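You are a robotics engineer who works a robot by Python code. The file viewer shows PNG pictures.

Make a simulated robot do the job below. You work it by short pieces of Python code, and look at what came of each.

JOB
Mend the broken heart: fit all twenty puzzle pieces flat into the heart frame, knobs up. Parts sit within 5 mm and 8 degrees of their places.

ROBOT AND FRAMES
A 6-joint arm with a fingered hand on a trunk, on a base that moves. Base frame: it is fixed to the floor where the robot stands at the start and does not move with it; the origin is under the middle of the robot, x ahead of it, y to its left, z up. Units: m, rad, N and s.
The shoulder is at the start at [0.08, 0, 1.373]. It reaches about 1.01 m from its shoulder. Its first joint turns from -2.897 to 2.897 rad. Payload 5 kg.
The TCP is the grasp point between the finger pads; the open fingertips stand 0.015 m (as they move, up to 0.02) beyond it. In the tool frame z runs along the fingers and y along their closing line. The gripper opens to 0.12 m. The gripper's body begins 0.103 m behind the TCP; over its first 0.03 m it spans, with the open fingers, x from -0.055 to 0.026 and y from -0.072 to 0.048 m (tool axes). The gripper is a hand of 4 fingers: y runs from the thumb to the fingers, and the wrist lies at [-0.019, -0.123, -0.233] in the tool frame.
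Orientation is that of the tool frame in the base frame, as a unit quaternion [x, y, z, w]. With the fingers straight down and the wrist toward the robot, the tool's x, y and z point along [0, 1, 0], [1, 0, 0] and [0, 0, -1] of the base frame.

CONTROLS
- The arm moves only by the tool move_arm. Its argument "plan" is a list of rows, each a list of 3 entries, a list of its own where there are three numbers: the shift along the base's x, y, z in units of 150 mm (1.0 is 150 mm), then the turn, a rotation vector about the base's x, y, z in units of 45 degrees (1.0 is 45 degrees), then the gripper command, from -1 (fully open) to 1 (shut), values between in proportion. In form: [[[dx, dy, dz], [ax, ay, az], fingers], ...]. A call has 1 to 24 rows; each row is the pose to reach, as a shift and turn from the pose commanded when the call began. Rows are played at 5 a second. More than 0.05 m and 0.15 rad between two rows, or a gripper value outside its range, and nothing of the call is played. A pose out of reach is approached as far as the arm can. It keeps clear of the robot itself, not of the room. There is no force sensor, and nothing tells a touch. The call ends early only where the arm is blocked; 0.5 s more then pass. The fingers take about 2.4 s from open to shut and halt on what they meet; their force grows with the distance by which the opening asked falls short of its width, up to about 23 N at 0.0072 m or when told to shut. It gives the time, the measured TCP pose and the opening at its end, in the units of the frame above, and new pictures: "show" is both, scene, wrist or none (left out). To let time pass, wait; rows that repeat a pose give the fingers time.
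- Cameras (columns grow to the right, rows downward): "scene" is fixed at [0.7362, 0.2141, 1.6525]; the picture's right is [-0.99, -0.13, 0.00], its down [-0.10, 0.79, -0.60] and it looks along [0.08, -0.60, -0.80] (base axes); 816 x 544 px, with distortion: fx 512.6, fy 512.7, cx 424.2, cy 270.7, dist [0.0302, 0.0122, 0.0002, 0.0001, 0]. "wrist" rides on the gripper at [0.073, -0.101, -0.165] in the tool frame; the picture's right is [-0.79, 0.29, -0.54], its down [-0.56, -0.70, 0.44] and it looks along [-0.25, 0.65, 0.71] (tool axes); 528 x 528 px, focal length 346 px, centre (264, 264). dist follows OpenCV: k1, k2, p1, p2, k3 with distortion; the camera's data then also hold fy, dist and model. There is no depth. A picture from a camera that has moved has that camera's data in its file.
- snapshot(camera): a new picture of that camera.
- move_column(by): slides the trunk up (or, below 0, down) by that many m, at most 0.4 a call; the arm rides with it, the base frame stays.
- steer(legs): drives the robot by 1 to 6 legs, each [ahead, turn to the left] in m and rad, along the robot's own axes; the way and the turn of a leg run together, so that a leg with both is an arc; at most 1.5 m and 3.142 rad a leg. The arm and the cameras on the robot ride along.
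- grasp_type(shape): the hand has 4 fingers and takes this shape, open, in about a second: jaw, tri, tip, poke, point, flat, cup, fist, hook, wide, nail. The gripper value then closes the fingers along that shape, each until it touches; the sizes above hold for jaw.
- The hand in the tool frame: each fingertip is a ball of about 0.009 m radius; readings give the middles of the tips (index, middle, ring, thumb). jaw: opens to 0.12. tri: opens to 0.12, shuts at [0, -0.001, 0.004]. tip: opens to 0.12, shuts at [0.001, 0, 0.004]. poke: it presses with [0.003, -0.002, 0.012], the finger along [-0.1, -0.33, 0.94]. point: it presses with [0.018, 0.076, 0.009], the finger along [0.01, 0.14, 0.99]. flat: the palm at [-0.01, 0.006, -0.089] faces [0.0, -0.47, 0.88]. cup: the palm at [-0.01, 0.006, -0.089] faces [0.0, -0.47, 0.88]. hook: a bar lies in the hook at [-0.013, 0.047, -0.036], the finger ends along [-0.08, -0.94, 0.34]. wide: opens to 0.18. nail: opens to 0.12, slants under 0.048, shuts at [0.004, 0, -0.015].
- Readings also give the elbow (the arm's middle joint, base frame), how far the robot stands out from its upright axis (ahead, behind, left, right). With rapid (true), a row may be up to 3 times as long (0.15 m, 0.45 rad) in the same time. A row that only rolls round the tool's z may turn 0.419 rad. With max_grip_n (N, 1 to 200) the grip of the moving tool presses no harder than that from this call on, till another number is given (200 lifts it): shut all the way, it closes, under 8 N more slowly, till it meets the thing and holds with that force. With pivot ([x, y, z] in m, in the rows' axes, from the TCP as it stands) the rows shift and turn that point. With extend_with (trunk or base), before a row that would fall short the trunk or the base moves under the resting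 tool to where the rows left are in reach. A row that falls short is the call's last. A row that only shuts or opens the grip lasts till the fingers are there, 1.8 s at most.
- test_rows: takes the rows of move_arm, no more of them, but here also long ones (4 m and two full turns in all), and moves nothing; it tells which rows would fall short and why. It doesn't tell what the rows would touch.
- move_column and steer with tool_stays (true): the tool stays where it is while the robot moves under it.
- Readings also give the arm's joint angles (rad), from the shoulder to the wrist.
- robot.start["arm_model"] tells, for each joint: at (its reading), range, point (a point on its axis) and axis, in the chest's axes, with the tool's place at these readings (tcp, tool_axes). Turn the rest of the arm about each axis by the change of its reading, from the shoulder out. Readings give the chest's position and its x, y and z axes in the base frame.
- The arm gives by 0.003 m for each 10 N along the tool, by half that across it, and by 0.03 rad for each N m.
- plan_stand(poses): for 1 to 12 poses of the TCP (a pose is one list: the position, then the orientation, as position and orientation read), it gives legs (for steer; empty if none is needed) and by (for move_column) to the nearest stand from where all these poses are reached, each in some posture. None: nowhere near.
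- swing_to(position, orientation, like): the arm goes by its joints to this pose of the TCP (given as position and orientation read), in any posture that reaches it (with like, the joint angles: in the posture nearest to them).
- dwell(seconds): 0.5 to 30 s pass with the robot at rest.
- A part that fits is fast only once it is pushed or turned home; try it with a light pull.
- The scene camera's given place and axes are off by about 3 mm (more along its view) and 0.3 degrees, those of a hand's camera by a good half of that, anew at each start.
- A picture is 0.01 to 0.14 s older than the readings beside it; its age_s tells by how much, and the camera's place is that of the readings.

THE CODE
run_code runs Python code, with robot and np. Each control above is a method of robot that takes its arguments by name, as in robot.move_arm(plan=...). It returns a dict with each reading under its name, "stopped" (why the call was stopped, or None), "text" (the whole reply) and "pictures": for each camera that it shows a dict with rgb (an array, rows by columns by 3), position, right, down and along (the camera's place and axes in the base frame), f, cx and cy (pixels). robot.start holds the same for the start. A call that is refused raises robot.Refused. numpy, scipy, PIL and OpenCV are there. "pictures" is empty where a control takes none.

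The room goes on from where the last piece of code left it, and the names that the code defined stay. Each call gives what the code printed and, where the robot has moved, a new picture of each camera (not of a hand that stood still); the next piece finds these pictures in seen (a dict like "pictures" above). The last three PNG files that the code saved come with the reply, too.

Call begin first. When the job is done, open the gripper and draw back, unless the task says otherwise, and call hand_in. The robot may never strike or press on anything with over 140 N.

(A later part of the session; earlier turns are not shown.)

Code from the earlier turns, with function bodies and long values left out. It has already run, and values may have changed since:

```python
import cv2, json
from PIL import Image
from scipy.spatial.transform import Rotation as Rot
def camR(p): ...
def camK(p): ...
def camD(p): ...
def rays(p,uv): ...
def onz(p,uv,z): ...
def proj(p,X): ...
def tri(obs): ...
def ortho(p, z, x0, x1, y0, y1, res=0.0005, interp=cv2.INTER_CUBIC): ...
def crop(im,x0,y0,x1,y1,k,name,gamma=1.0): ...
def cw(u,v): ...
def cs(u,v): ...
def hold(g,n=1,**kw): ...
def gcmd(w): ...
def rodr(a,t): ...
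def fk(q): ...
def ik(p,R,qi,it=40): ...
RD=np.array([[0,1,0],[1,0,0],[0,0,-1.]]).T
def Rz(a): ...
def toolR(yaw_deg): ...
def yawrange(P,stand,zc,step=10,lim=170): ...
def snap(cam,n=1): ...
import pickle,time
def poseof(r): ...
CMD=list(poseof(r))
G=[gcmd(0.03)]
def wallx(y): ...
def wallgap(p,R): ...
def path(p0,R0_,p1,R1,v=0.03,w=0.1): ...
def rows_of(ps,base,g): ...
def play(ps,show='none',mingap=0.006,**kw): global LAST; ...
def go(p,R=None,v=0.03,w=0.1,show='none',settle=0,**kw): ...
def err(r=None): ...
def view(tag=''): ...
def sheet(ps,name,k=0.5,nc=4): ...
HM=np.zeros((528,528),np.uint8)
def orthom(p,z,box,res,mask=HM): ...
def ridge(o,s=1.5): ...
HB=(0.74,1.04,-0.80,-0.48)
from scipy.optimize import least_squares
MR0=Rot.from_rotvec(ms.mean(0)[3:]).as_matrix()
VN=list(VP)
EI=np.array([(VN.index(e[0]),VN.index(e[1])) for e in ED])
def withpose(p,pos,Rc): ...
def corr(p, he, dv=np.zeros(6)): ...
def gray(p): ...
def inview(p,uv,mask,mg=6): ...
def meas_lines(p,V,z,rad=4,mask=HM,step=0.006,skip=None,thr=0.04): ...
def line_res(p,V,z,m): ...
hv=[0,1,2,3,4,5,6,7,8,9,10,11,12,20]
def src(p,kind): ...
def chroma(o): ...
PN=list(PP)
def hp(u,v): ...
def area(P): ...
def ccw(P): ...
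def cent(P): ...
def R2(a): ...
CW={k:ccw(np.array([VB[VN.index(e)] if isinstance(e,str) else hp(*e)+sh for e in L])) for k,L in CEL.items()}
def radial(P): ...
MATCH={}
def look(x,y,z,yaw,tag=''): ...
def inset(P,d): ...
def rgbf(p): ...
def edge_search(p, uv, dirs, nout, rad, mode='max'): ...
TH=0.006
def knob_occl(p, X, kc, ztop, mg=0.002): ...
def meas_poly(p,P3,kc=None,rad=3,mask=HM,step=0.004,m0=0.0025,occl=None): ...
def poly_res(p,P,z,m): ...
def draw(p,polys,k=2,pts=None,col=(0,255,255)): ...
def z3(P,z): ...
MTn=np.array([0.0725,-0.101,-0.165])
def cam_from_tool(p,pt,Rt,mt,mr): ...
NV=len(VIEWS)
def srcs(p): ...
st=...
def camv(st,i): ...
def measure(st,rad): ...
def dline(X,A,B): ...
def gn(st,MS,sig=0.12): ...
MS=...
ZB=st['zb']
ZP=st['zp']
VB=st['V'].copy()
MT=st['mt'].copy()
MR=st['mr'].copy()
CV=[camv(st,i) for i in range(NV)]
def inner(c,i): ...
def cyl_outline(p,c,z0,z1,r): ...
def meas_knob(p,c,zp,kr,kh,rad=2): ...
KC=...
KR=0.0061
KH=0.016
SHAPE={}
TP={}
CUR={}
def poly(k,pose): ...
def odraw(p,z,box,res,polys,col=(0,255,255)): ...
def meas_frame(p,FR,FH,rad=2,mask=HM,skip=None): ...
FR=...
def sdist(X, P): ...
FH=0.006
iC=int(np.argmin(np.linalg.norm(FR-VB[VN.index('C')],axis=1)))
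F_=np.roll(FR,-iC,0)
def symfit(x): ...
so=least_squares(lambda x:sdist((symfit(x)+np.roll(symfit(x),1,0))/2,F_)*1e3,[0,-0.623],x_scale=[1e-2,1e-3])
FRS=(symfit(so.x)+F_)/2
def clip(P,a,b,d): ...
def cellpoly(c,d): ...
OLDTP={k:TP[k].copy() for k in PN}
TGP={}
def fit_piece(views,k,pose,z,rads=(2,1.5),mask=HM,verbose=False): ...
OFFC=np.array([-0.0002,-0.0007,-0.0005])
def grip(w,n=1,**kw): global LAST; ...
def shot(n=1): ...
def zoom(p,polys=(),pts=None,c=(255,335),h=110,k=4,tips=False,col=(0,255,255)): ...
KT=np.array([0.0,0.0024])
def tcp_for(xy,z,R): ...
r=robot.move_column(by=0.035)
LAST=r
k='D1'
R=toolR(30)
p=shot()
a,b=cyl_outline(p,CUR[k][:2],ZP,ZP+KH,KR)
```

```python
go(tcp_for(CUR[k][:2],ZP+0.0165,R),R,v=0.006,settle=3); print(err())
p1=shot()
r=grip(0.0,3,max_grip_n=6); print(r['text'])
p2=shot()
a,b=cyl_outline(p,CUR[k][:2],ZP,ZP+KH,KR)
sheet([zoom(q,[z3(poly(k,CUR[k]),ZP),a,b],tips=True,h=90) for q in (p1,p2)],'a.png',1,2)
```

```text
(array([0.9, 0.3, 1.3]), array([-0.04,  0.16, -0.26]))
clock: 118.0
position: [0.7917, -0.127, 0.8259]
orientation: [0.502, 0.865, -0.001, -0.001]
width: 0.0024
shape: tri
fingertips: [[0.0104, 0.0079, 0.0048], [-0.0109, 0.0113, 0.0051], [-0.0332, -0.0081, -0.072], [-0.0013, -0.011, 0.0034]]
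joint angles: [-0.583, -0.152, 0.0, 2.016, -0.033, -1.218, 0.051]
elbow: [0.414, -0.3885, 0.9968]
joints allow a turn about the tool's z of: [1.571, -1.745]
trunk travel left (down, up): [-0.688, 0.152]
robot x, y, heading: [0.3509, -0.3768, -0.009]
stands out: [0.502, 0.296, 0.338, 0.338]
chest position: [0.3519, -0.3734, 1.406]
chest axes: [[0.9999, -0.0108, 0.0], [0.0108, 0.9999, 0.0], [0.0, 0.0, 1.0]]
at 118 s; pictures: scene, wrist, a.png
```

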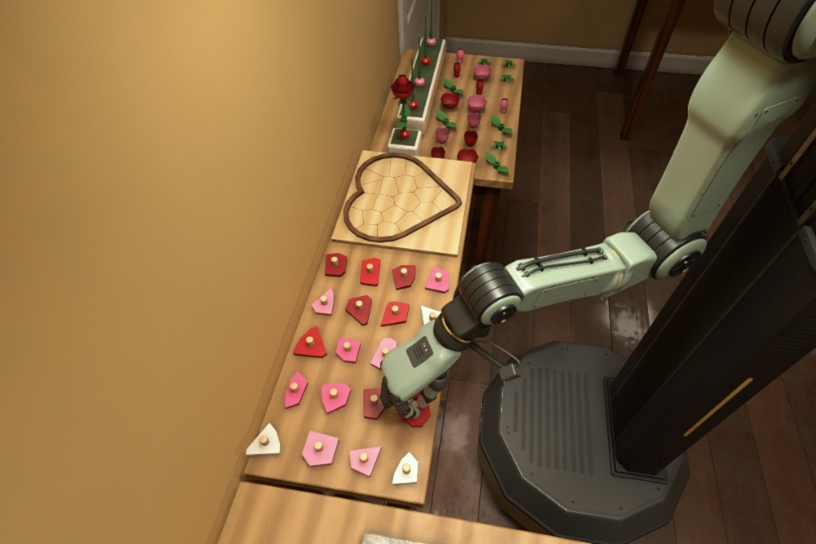

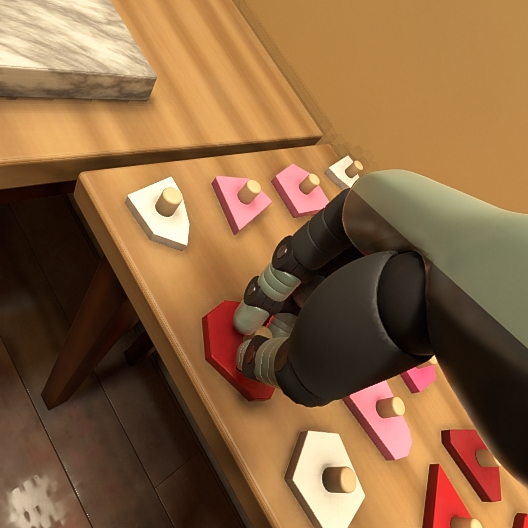

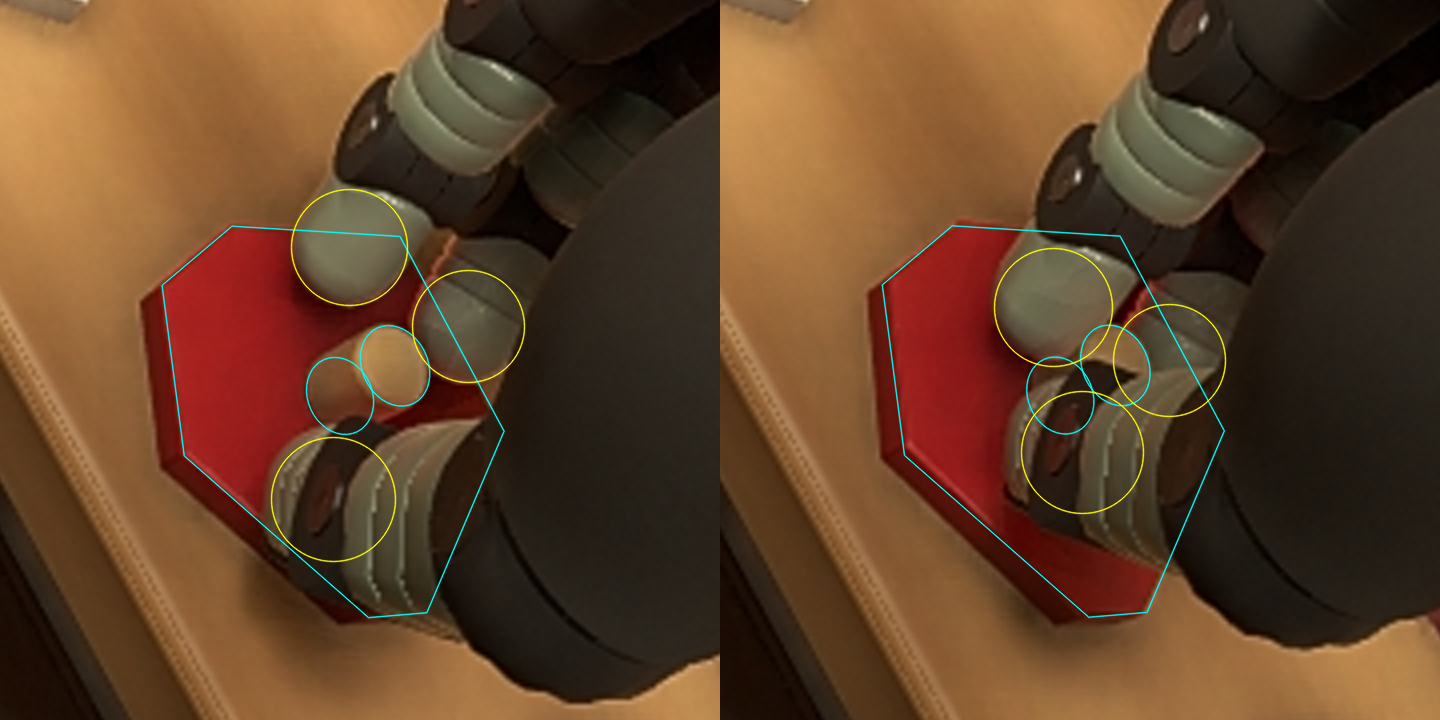

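```python
go(CMD[0]+[0,0,0.02],v=0.005,settle=3); print(err(),LAST['width'],LAST['fingertips'])
p3=shot()
robot.dwell(seconds=2); p4=shot()
sheet([zoom(q,[z3(poly(k,CUR[k]),ZP+dz),z3(poly(k,CUR[k]),ZP+dz-TH)],h=90) for q,dz in ((p2,0),(p3,0.02),(p4,0.02))],'a.png',0.75,3)
crop(np.abs(p3['rgb'].astype(int)-p2['rgb']).clip(0,60).astype(np.uint8)*4,165,245,345,425,4,'b.png')
Image.fromarray(draw(p3,[],2)).save('c.png')
```

```text
(array([ 0.7,  0.7, -0.8]), array([-0.04,  0.16, -0.16])) 0.0016 [[0.0104, 0.0079, 0.0048], [-0.0109, 0.0113, 0.0051], [-0.0335, -0.0055, -0.0788], [-0.0013, -0.011, 0.0034]]
at 122 s; pictures: scene, wrist, a.png, b.png, c.png
```

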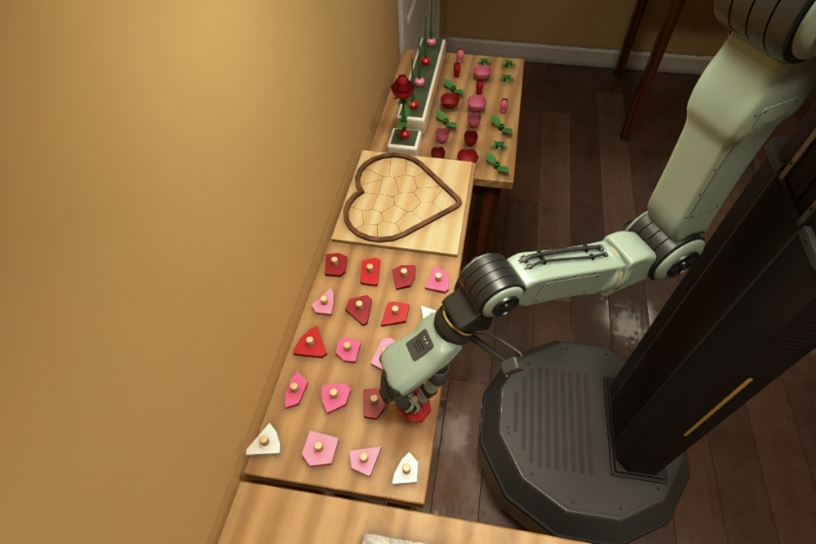

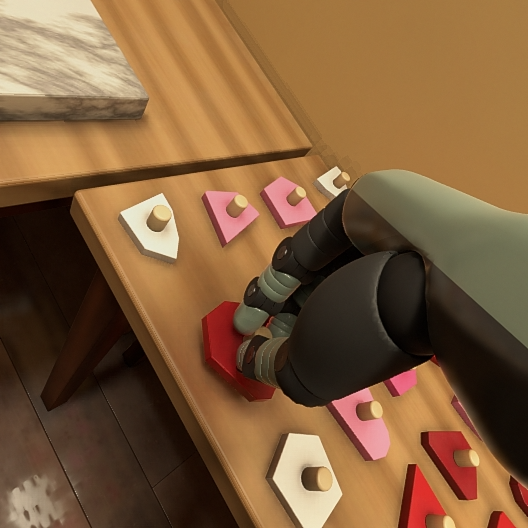

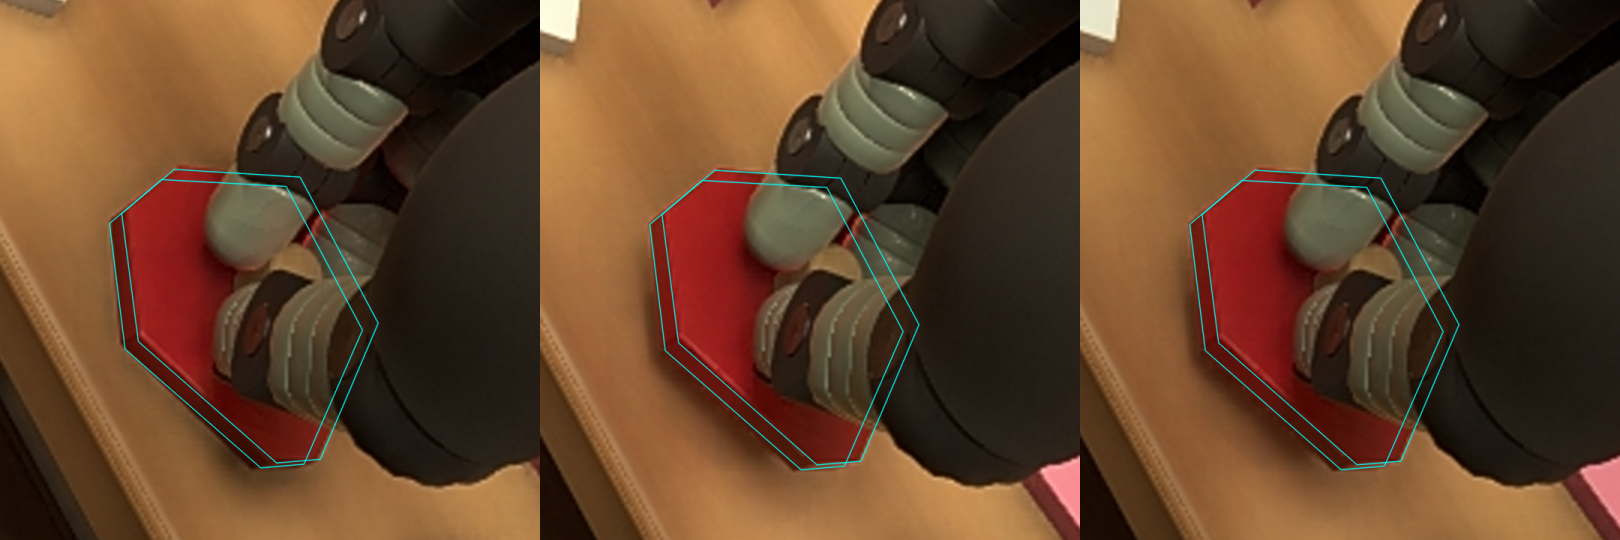

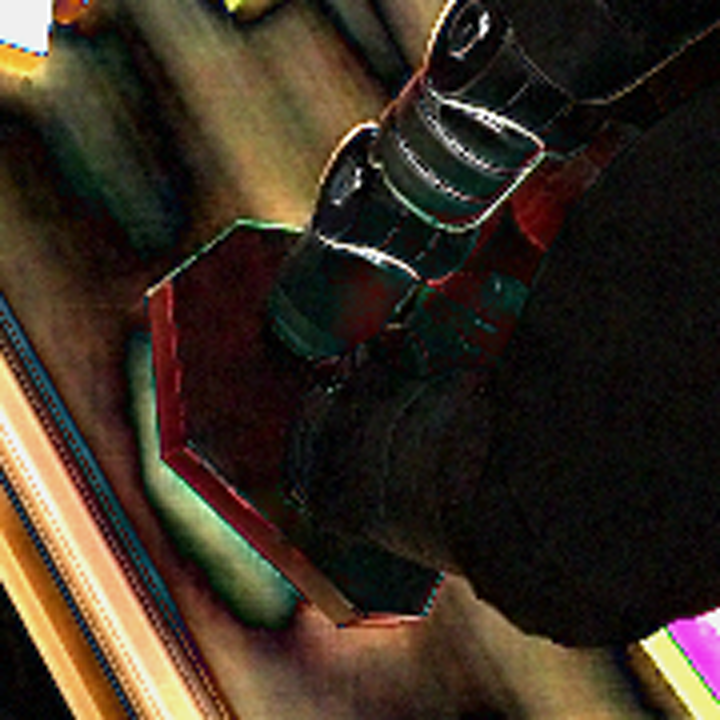

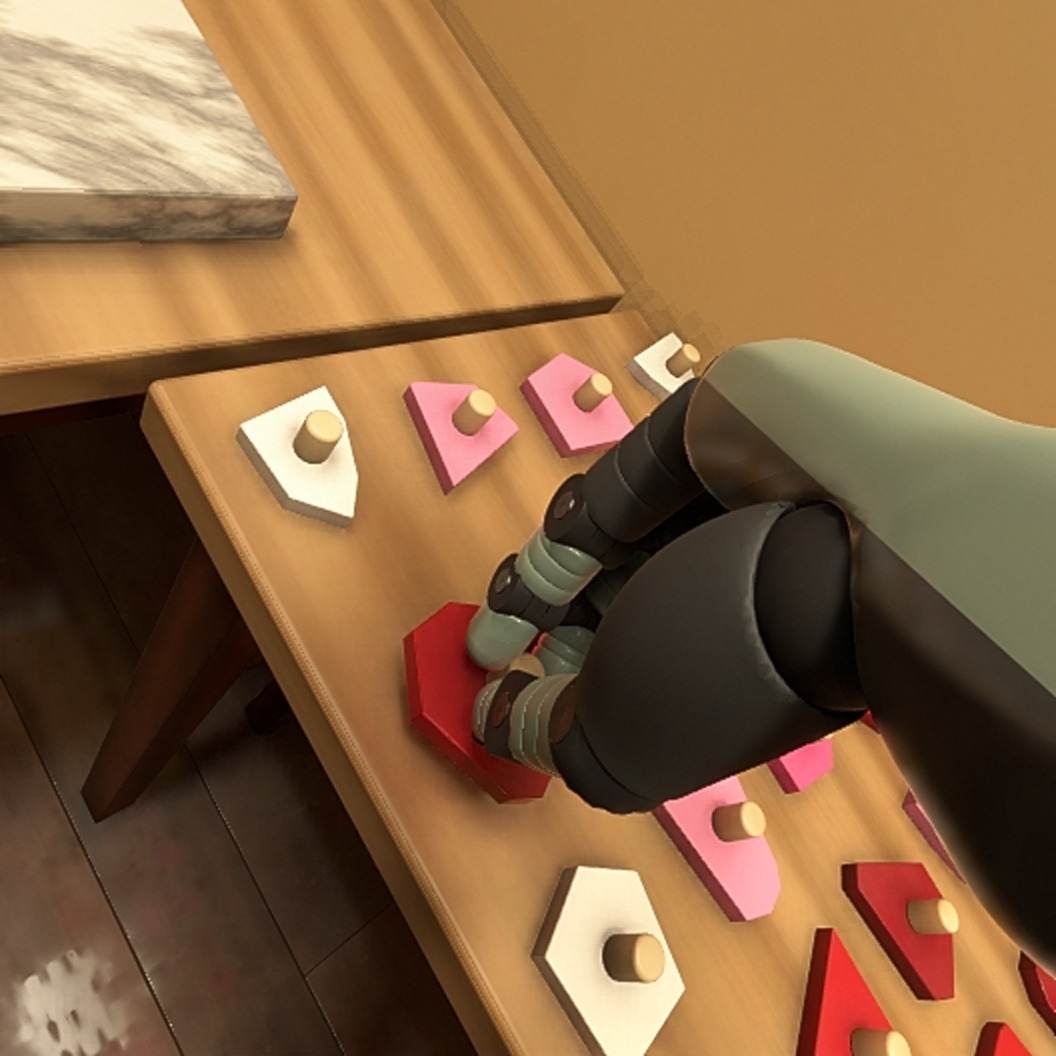

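```python
def mk(pts,d=2):
    m=np.zeros((528,528),np.uint8); cv2.fillPoly(m,[np.array(pts,np.int32)],1)
    return cv2.dilate(m,cv2.getStructuringElement(cv2.MORPH_ELLIPSE,(2*d+1,2*d+1)))
TOPM=[(528,500),(528,212),(475,201),(425,176),(400,168),(378,170),(356,177),(344,188)]
M_CL=mk(TOPM+[(300,228),(292,235),(282,235),(272,246),(270,263),(260,275),(248,279),(243,292),(242,302),(233,314),(233,328),(241,335),(241,342),(236,351),(236,368),(245,377),(260,383),(276,388),(287,400),(307,407),(325,405),(345,394),(430,358),(440,375),(452,398),(480,442)],3)
M_OP=mk(TOPM+[(298,222),(284,229),(276,240),(275,254),(262,263),(252,270),(248,287),(238,302),(238,314),(248,323),(246,333),(238,340),(241,351),(232,360),(230,378),(238,391),(255,399),(278,405),(292,416),(315,420),(335,411),(430,360),(440,375),(452,398),(480,442)],3)
def ovm(p,m,k=2):
    im=draw(p,[],k); c,_=cv2.findContours(cv2.resize(m,None,fx=k,fy=k,interpolation=cv2.INTER_NEAREST),cv2.RETR_LIST,cv2.CHAIN_APPROX_NONE); cv2.drawContours(im,c,-1,(0,255,0),1); return im
sheet([ovm(p1,M_OP)[300:,400:],ovm(p3,M_CL)[300:,400:]],'a.png',1,2)
# outer rim polygon
FRO=inset(FRS,-0.011)
def meas_edges(p,P,ztop,h,rad,mask,occ,m0=0.002,step=0.003,use_bot=True):
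    # prism with ccw outline P: returns rows (edge, u, v, kind 0=top 1=bottom)
    n=len(P);Xs=[];Ds=[];Es=[]
    for i in range(n):
        a,b=P[i],P[(i+1)%n]; L=np.linalg.norm(b-a)
        if L<0.0035: continue
        ts=np.array([0.5]) if L<2*m0+0.002 else np.linspace(m0/L,1-m0/L,int((L-2*m0)/step)+2)
        Xs.append(a+np.outer(ts,b-a)); Ds.append(np.tile((b-a)/L,(len(ts),1))); Es+=[i]*len(ts)
    X=z3(np.vstack(Xs),ztop);D=z3(np.vstack(Ds),0);N=np.c_[D[:,1],-D[:,0],D[:,2]];E=np.array(Es)
    fr=((X-p['position'])@camR(p))[:,2]>0.05
    X,D,N,E=X[fr],D[fr],N[fr],E[fr]
    if not len(X): return np.zeros((0,4))
    uv=proj(p,X); d=proj(p,X+D*0.001)-uv; nn=np.c_[-d[:,1],d[:,0]]; nn/=np.linalg.norm(nn,axis=1,keepdims=True)
    nn*=np.sign(((proj(p,X+N*0.001)-uv)*nn).sum(1))[:,None]
    Xb=X-[0,0,h]; ub=proj(p,Xb); side=((ub-uv)*nn).sum(1); out=[]
    vb=~occ(Xb); 
    for kind,u,XX,sel in ((0,uv,X,(side<0.3)|(side>2*min(rad,2))|~vb),(1,ub,Xb,((side>2*min(rad,2))|((side>=0.3)&(side<1.5)))&vb&use_bot)):
        sel=sel&inview(p,u,mask)&~occ(XX)
        if sel.any():
            m,ok,b=edge_search(p,u[sel],d[sel],nn[sel],rad); out.append(np.c_[E[sel],m,np.full(len(m),kind)][ok])
    return np.vstack(out) if out else np.zeros((0,4))
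noocc=lambda X:np.zeros(len(X),bool)
for rad in (3,1.5):
    ob=[(CV[i],meas_edges(CV[i],FRO,ZB+FH,FH,rad,HM,noocc)) for i in hv]; ob=[(p['position'],rays(p,m[:,1:3]),m[:,0].astype(int),m[:,3]) for p,m in ob if len(m)]
    def f(x):
        P=FRO+x.reshape(-1,2)*1e-3;out=[]
        for o,d,i,kind in ob:
            zz=ZB+FH*(1-kind); X=o[:2]+d[:,:2]*((zz-o[2])/d[:,2])[:,None]; out.append(dline(X,P[i],P[(i+1)%len(P)])[0]*1e3)
        return np.r_[np.concatenate(out),x*0.05]
    so=least_squares(f,np.zeros(FRO.size),loss='cauchy',f_scale=0.15); FRO=FRO+so.x.reshape(-1,2)*1e-3
    print(np.median(np.abs(so.fun)),np.round(sdist((FRO+np.roll(FRO,1,0))/2,FRS)*1e3,1))
Image.fromarray(draw(CV[6],[z3(FRO,ZB+FH),z3(FRS,ZB+FH)],2)).save('b.png')
```

```text
0.12645073086276482 [11.8 11.9 11.9 11.9 11.9 11.8 11.9 11.9 11.7 11.5 11.5 11.1 11.2 11.4 11.4 11.9 12.  12.3 12.3 12.1 12.2 12.  11.9 11.8]
0.13344270076538983 [11.8 11.9 11.9 11.9 11.9 11.9 11.9 11.8 11.7 11.3 11.4 11.1 11.2 11.4 11.4 11.9 12.  12.3 12.3 12.1 12.2 12.  11.9 11.8]
at 122 s; pictures: a.png, b.png
```

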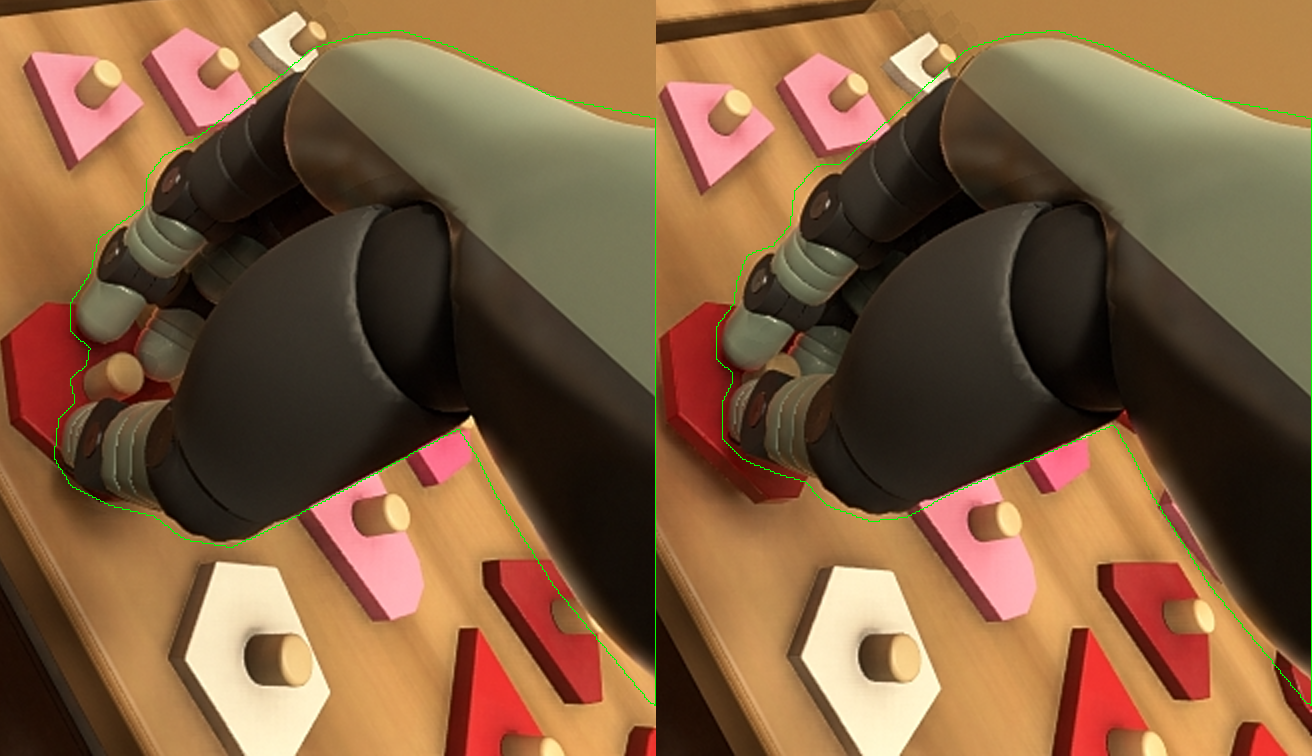

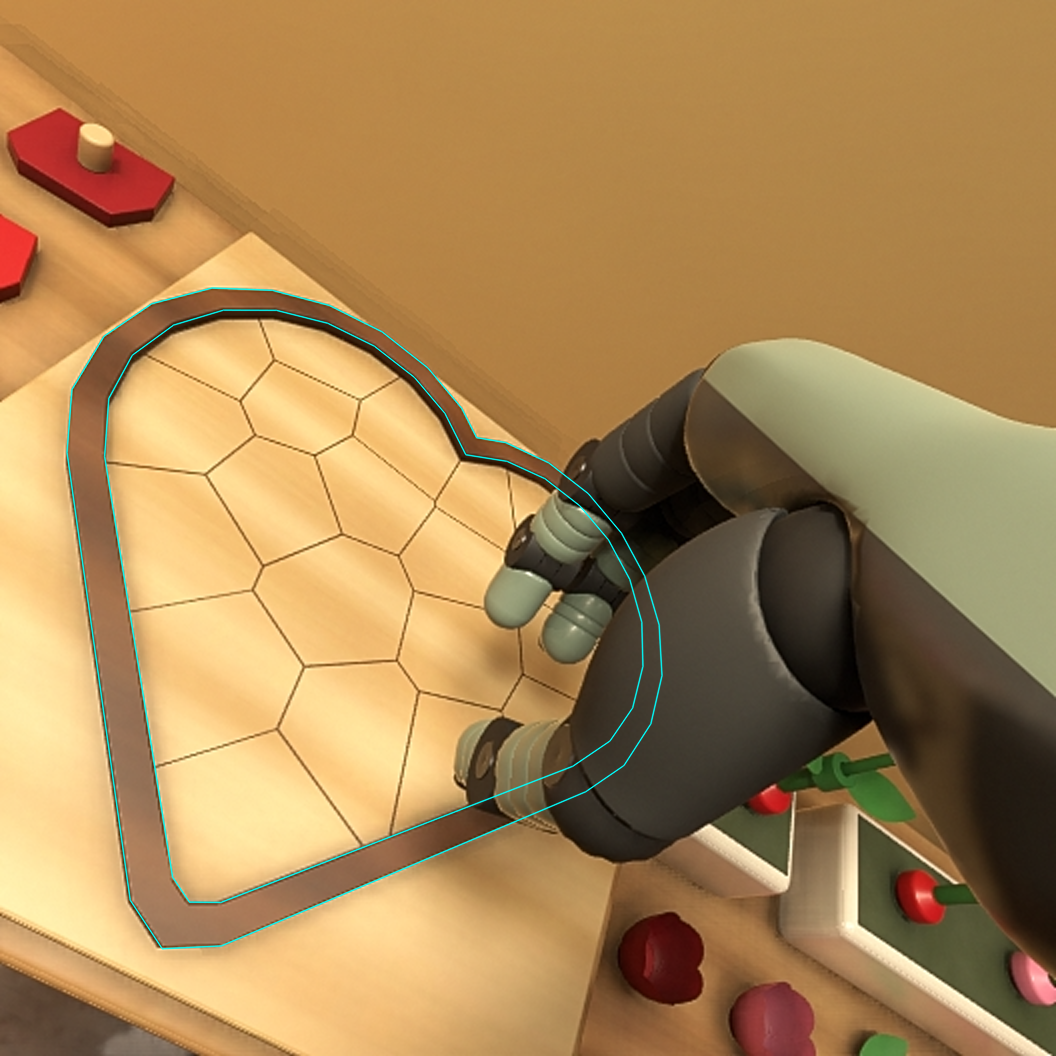

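```python
ZPB=ZB+0.0061           # top of a piece lying on the board
Z={k:ZP for k in PN}; WH={k:'table' for k in PN}
def make_occ(p,poses,zs,exclude=None,frame=True,mg=0.0008):
    o=np.array(p['position'])
    def occ(X):
        res=np.zeros(len(X),bool); d=o-X; c=X[:,:2].mean(0); rad=np.linalg.norm(X[:,:2]-c,axis=1).max()
        for k,ps in poses.items():
            if np.linalg.norm(ps[:2]-c)>rad+0.07+1.5*max(0,zs[k]-X[:,2].min()): continue
            res|=knob_occl(p,X,ps[:2],zs[k]+KH,0.0018)&((zs[k]+KH)>X[:,2])
            if k==exclude: continue
            P=poly(k,ps)
            for zz in (zs[k],zs[k]-TH/2,zs[k]-TH):
                t=(zz-X[:,2])/d[:,2]; up=t>-0.001
                if not up.any(): continue
                same=np.abs(zz-X[:,2])<0.0008
                sd=sdist(X[:,:2]+d[:,:2]*t[:,None],P)
                res|=up&(sd<np.where(same&(zz==zs[k]),-1.0,mg))
        if frame:
            t=(ZB+FH-X[:,2])/d[:,2]; low=X[:,2]<ZB+0.002; Y=X[:,:2]+d[:,:2]*t[:,None]
            if low.any() and c[1]<-0.47: res|=low&(sdist(Y,FRS)>-mg)&(sdist(Y,FRO)<mg)
        return res
    return occ
def solve(p,mask,free={},zs=None,rads=(3,2,1.5),camsig=(0.0006,0.0012),static_sig=(0.0002,0.002),poses=None,zfree={}):
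    poses={k:np.array(v,float) for k,v in (poses or CUR).items()}; zs=dict(zs or Z)
    pt0,Rt0=p['tp'],p['tR']; gray(p);rgbf(p)
    ks=[k for k in poses if np.linalg.norm(poses[k][:2]-pt0[:2])<0.25]
    prior={k:poses[k].copy() for k in ks}; z0=dict(zs); pt,Rt=pt0.copy(),Rt0.copy()
    n=6+4*len(ks); near=pt0[1]<-0.38
    for rad in rads:
        q=cam_from_tool(p,pt,Rt,MT,MR); obs=[]
        vis={k:poses[k] for k in ks}
        for j,k in enumerate(ks):
            m=meas_edges(q,poly(k,poses[k]),zs[k],TH,rad if k in free else min(rad,2.5),mask,make_occ(q,vis,zs,k))
            if len(m): obs.append((k,j,m))
        if near:
            oc=make_occ(q,vis,zs,None,mg=0.002)
            m=meas_lines(q,VB,ZB,rad=max(rad,2),mask=mask,skip=lambda _,X:oc(X),step=0.004)
            if len(m): obs.append(('L',-1,m))
            oc=make_occ(q,vis,zs,None,frame=False,mg=0.002)
            m=meas_edges(q,FRO,ZB+FH,FH,min(rad,2),mask,oc,step=0.005)
            if len(m): obs.append(('O',-1,m))
        for it in range(4):
            q=cam_from_tool(p,pt,Rt,MT,MR); o=q['position']; H=np.zeros((n,n));g=np.zeros(n);info={}
            for k,j,m in obs:
                a=m[:,0].astype(int); d=rays(q,m[:,1:3])
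                if k=='L': zz=np.full(len(m),ZB);A,B=VB[EI[a,0]],VB[EI[a,1]];sg=0.07
                else:
                    P=FRO if k=='O' else poly(k,poses[k]); zz=(ZB+FH if k=='O' else zs[k])-TH*m[:,3]; A,B=P[a],P[(a+1)%len(P)];sg=0.16
                d=d*((zz-o[2])/d[:,2])[:,None]; X=o+d; r_,nn,t=dline(X[:,:2],A,B)
                n3=np.c_[nn,-(nn*d[:,:2]).sum(1)/d[:,2]]
                J=np.zeros((len(m),n)); J[:,:3]=n3; J[:,3:6]=np.cross(X-pt,n3)
                if j>=0:
                    rel=X[:,:2]-poses[k][:2]; J[:,6+4*j:8+4*j]=-nn; J[:,8+4*j]=-(rel[:,0]*nn[:,1]-rel[:,1]*nn[:,0]); J[:,9+4*j]=-n3[:,2]
                s_=sg*1e-3*np.linalg.norm(d,axis=1)/0.24*np.linalg.norm(n3,axis=1); sc=s_*max(1,rad-0.5)*(2 if it==0 else 1)
                w=1/s_**2/(1+(r_/sc)**2)*0.4
                H+=J.T@(J*w[:,None]); g+=J.T@(w*r_); info[k]=(len(m),float(np.median(np.abs(r_))*1e3))
            pr=np.r_[pt-pt0,Rot.from_matrix(Rt@Rt0.T).as_rotvec(),np.concatenate([np.r_[poses[k]-prior[k],zs[k]-z0[k]] for k in ks]) if ks else []]
            sg=np.r_[[camsig[0]]*3,[camsig[1]]*3,np.concatenate([np.r_[np.array(free.get(k,static_sig))[[0,0,1]],zfree.get(k,0.00003)] for k in ks]) if ks else []]
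            H+=np.diag(sg**-2.); g+=pr/sg**2
            dx=-np.linalg.solve(H,g); pt=pt+dx[:3]; Rt=Rot.from_rotvec(dx[3:6]).as_matrix()@Rt
            for j,k in enumerate(ks): poses[k]=poses[k]+dx[6+4*j:9+4*j]; zs[k]=zs[k]+dx[9+4*j]
    Cv=np.linalg.inv(H); sd=np.sqrt(np.diag(Cv)); q=cam_from_tool(p,pt,Rt,MT,MR)
    return dict(q=q,poses=poses,zs=zs,info=info,sd={k:sd[6+4*j:10+4*j] for j,k in enumerate(ks)},cov={k:Cv[6+4*j:9+4*j,6+4*j:9+4*j] for j,k in enumerate(ks)},camsd=sd[:6],obs=obs,ks=ks)
def yawof(R): 
    M=R@RD.T; return np.arctan2(M[1,0]-M[0,1],M[0,0]+M[1,1])
def inhand(so,k):
    q=so['q']; v=q['tR'].T@(np.r_[so['poses'][k][:2],so['zs'][k]]-q['tp']); return np.r_[v,so['poses'][k][2]-yawof(q['tR'])]
def fmt(d): return '(%.2f,%.2f mm, %.2f deg)'%(d[0]*1e3,d[1]*1e3,np.degrees((d[2]+np.pi)%(2*np.pi)-np.pi))
def showsol(so,k=4,h=100,c=(250,340)):
    pts=np.vstack([m[:,1:3] for _,_,m in so['obs']])
    return zoom(so['q'],[z3(poly(j,so['poses'][j]),so['zs'][j]) for j in so['ks']],pts,c=c,h=h,k=k)
ims=[]
for p,mask,dz in ((p1,M_OP,0),(p2,M_CL,0),(p3,M_CL,0.02),(p4,M_CL,0.02)):
    zs=dict(Z);zs['D1']=ZP+dz; t0=time.time()
    so=solve(p,mask,{'D1':(0.002,0.05)},zs)
    ih=inhand(so,'D1')
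    print(fmt(so['poses']['D1']-CUR['D1']),fmt(so['sd']['D1']),'tool-cmd',np.round((so['q']['tp']-p['cmd'][0])*1e3,2),np.round(so['camsd']*1e3,2),'in hand',np.round(ih[:3]*1e3,2),round(np.degrees(ih[3]),2),so['info']['D1'],round(time.time()-t0,2))
    ims.append(showsol(so,3))
sheet(ims,'a.png',1,2)
```

```text
(-0.44,-0.06 mm, -1.11 deg) (0.20,0.16 mm, 0.74 deg) tool-cmd [-0.47 -0.56 -0.3 ] [0.13 0.12 0.14 0.63 0.87 0.67] in hand [-0.08  2.18 16.69] 107.68 (38, 0.38762637309425574) 0.73
(0.23,-0.34 mm, -3.01 deg) (0.13,0.14 mm, 0.33 deg) tool-cmd [-0.53 -0.62 -0.37] [0.13 0.12 0.14 0.63 0.86 0.67] in hand [-0.63  2.71 16.62] 105.79 (54, 0.42421383434600735) 0.65
(0.10,-0.52 mm, -0.58 deg) (0.14,0.15 mm, 0.41 deg) tool-cmd [-0.91 -0.87 -0.36] [0.13 0.13 0.15 0.67 0.87 0.66] in hand [-0.7   2.95 16.63] 108.2 (43, 0.23124669312806456) 0.68
(0.01,-0.56 mm, -0.78 deg) (0.14,0.15 mm, 0.36 deg) tool-cmd [-0.92 -0.87 -0.42] [0.13 0.13 0.15 0.66 0.87 0.66] in hand [-0.7   2.88 16.57] 108.0 (44, 0.1926018457421627) 0.65
at 122 s; pictures: a.png
```

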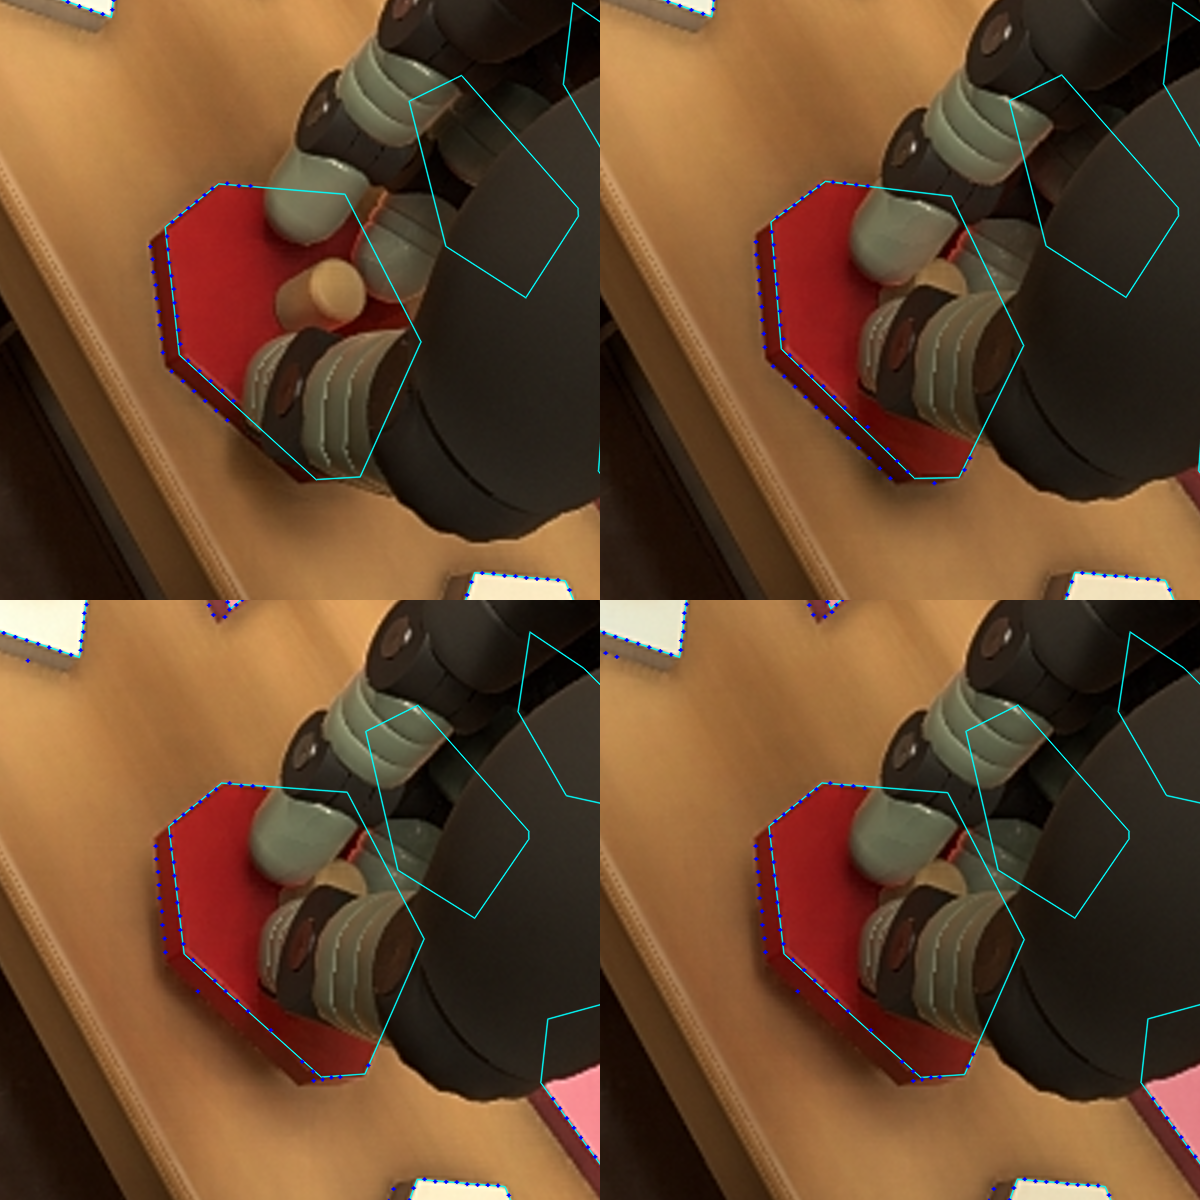

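```python
COL=dict(A0='w',D0='w',D2='w',D3='w',A1='p',B1='p',B2='p',D4='p',A3='l',B0='l',C0='l',C2='l',A2='r',B4='r',C3='r',D1='r',A4='d',B3='d',C1='d',C4='d')
rows=[]
for i in range(9,NV):
    q=CV[i]
    for k in PN:
        if np.linalg.norm(CUR[k][:2]-q['position'][:2])>0.25: continue
        P=poly(k,CUR[k]); m=meas_edges(q,P,ZP,TH,1.5,HM,make_occ(q,{k:CUR[k]},Z,k,frame=False))
        if not len(m): continue
        a=m[:,0].astype(int); d=rays(q,m[:,1:3]);o=q['position']; zz=ZP-TH*m[:,3]; d=d*((zz-o[2])/d[:,2])[:,None]; X=o+d
        r_,nn,t=dline(X[:,:2],P[a],P[(a+1)%len(P)]); tanv=(nn*d[:,:2]).sum(1)/d[:,2]
        for j in range(len(m)): rows.append(('wplrd'.index(COL[k]),m[j,3],tanv[j],r_[j]*1e3))
rows=np.array(rows)
for c in range(5):
    out=[]
    for kind,lo,hi in ((0,-2,-0.3),(0,-0.3,0.1),(0,0.1,0.6),(0,0.6,2),(1,0,0.25),(1,0.25,0.6),(1,0.6,2)):
        x=rows[(rows[:,0]==c)&(rows[:,1]==kind)&(rows[:,2]>lo)&(rows[:,2]<=hi),3]
        out.append('%5.2f±%.2f(%d)'%(np.median(x),np.median(np.abs(x-np.median(x))),len(x)) if len(x) else '-')
    print('wplrd'[c],*out)
so=solve(p1,M_OP,{'D1':(0.00001,0.0001)})
Image.fromarray(zoom(so['q'],[z3(poly('D1',CUR['D1']),ZP),z3(poly('D1',CUR['D1']),ZP-TH)],None,c=(235,345),h=55,k=9)).save('a.png')
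```

```text
w  0.07±0.07(296)  0.03±0.06(329)  0.09±0.11(70)  0.07±0.08(55) -0.35±0.19(93)  0.91±0.15(61)  1.06±0.14(31)
p -0.01±0.16(538) -0.12±0.12(379)  0.00±0.09(168)  0.04±0.08(152) -0.66±0.30(137)  0.95±0.13(188)  1.42±0.17(133)
l  0.01±0.11(603) -0.07±0.09(421)  0.05±0.09(255)  0.06±0.10(136) -0.68±0.20(203)  1.04±0.14(259)  1.60±0.17(106)
r -0.05±0.08(591) -0.03±0.15(478) -0.16±0.07(205) -0.03±0.08(100)  0.26±0.12(165)  0.77±0.08(205)  1.22±0.10(104)
d -0.04±0.08(578)  0.06±0.11(394) -0.22±0.14(251) -0.11±0.11(76)  0.15±0.13(151)  0.77±0.10(253)  1.19±0.08(76)
at 122 s; pictures: a.png
```

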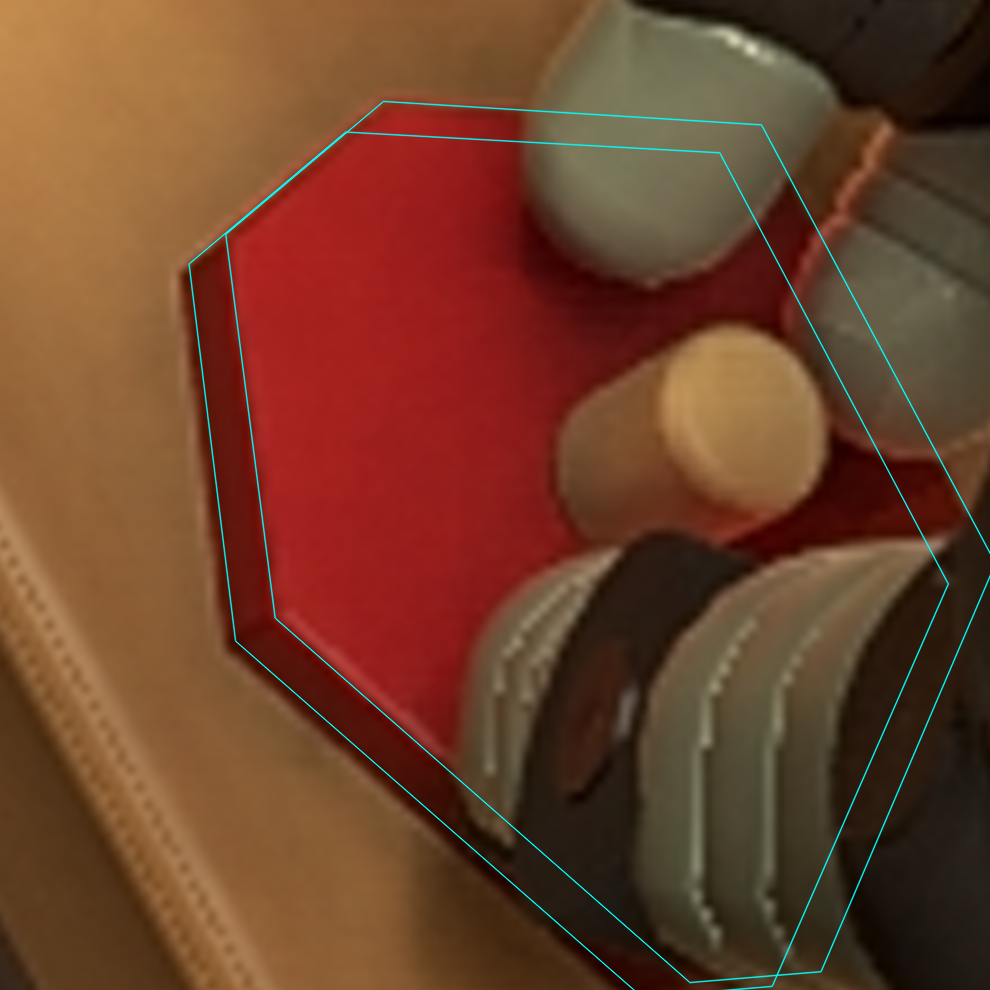

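```python
def stats(TH_):
    rows=[]
    for i in range(9,NV):
        q=CV[i]
        for k in PN:
            if np.linalg.norm(CUR[k][:2]-q['position'][:2])>0.3: continue
            P=poly(k,CUR[k]); m=meas_edges(q,P,ZP,TH_,1.5,HM,make_occ(q,{k:CUR[k]},Z,k,frame=False))
            if not len(m): continue
            a=m[:,0].astype(int); d=rays(q,m[:,1:3]);o=q['position']; zz=ZP-TH_*m[:,3]; d=d*((zz-o[2])/d[:,2])[:,None]; X=o+d
            r_,nn,t=dline(X[:,:2],P[a],P[(a+1)%len(P)]); tanv=(nn*d[:,:2]).sum(1)/d[:,2]
            rows+=[('wplrd'.index(COL[k]),m[j,3],tanv[j],r_[j]*1e3) for j in range(len(m))]
    return np.array(rows)
TH=0.0075; rows=stats(TH)
import matplotlib
```

```text
Traceback (most recent call last):
  File "code34", line 15, in <module>
    import matplotlib
ModuleNotFoundError: No module named 'matplotlib'
at 122 s; pictures: none, as the robot has not moved
```

```python
for c in range(5):
    out=[]
    for kind,lo,hi in ((0,-2,-0.1),(0,0.3,2),(1,0.3,2)):
        x=rows[(rows[:,0]==c)&(rows[:,1]==kind)&(rows[:,2]>lo)&(rows[:,2]<=hi)]
        so=least_squares(lambda v:v[0]+v[1]*x[:,2]-x[:,3],[0,0],loss='soft_l1',f_scale=0.1); out.append('a=%.2f b=%.2f n=%d'%(*so.x,len(x)))
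    print('wplrd'[c],out)
ims=[]
for vi,c in ((22,(190,370)),(21,(240,300)),(7,(60,420))):
    ims.append(zoom(CV[vi],[],None,c=c,h=60,k=5))
sheet(ims,'a.png',0.9,3)
Image.fromarray(zoom(CV[8],[z3(poly('C4',CUR['C4']),ZP),z3(poly('C4',CUR['C4']),ZP-TH)][:0],None,c=(75,225),h=50,k=10)).save('b.png')
```

```text
w ['a=-0.03 b=-0.25 n=597', 'a=0.04 b=0.13 n=255', 'a=0.18 b=0.15 n=224']
p ['a=-0.30 b=-0.54 n=904', 'a=-0.08 b=0.16 n=566', 'a=-0.09 b=0.67 n=586']
l ['a=-0.22 b=-0.38 n=940', 'a=-0.06 b=0.19 n=582', 'a=-0.10 b=0.73 n=558']
r ['a=0.03 b=0.14 n=994', 'a=-0.34 b=0.39 n=431', 'a=-0.18 b=0.40 n=411']
d ['a=0.08 b=0.19 n=1015', 'a=-0.36 b=0.30 n=538', 'a=-0.00 b=0.14 n=527']
at 122 s; pictures: a.png, b.png
```

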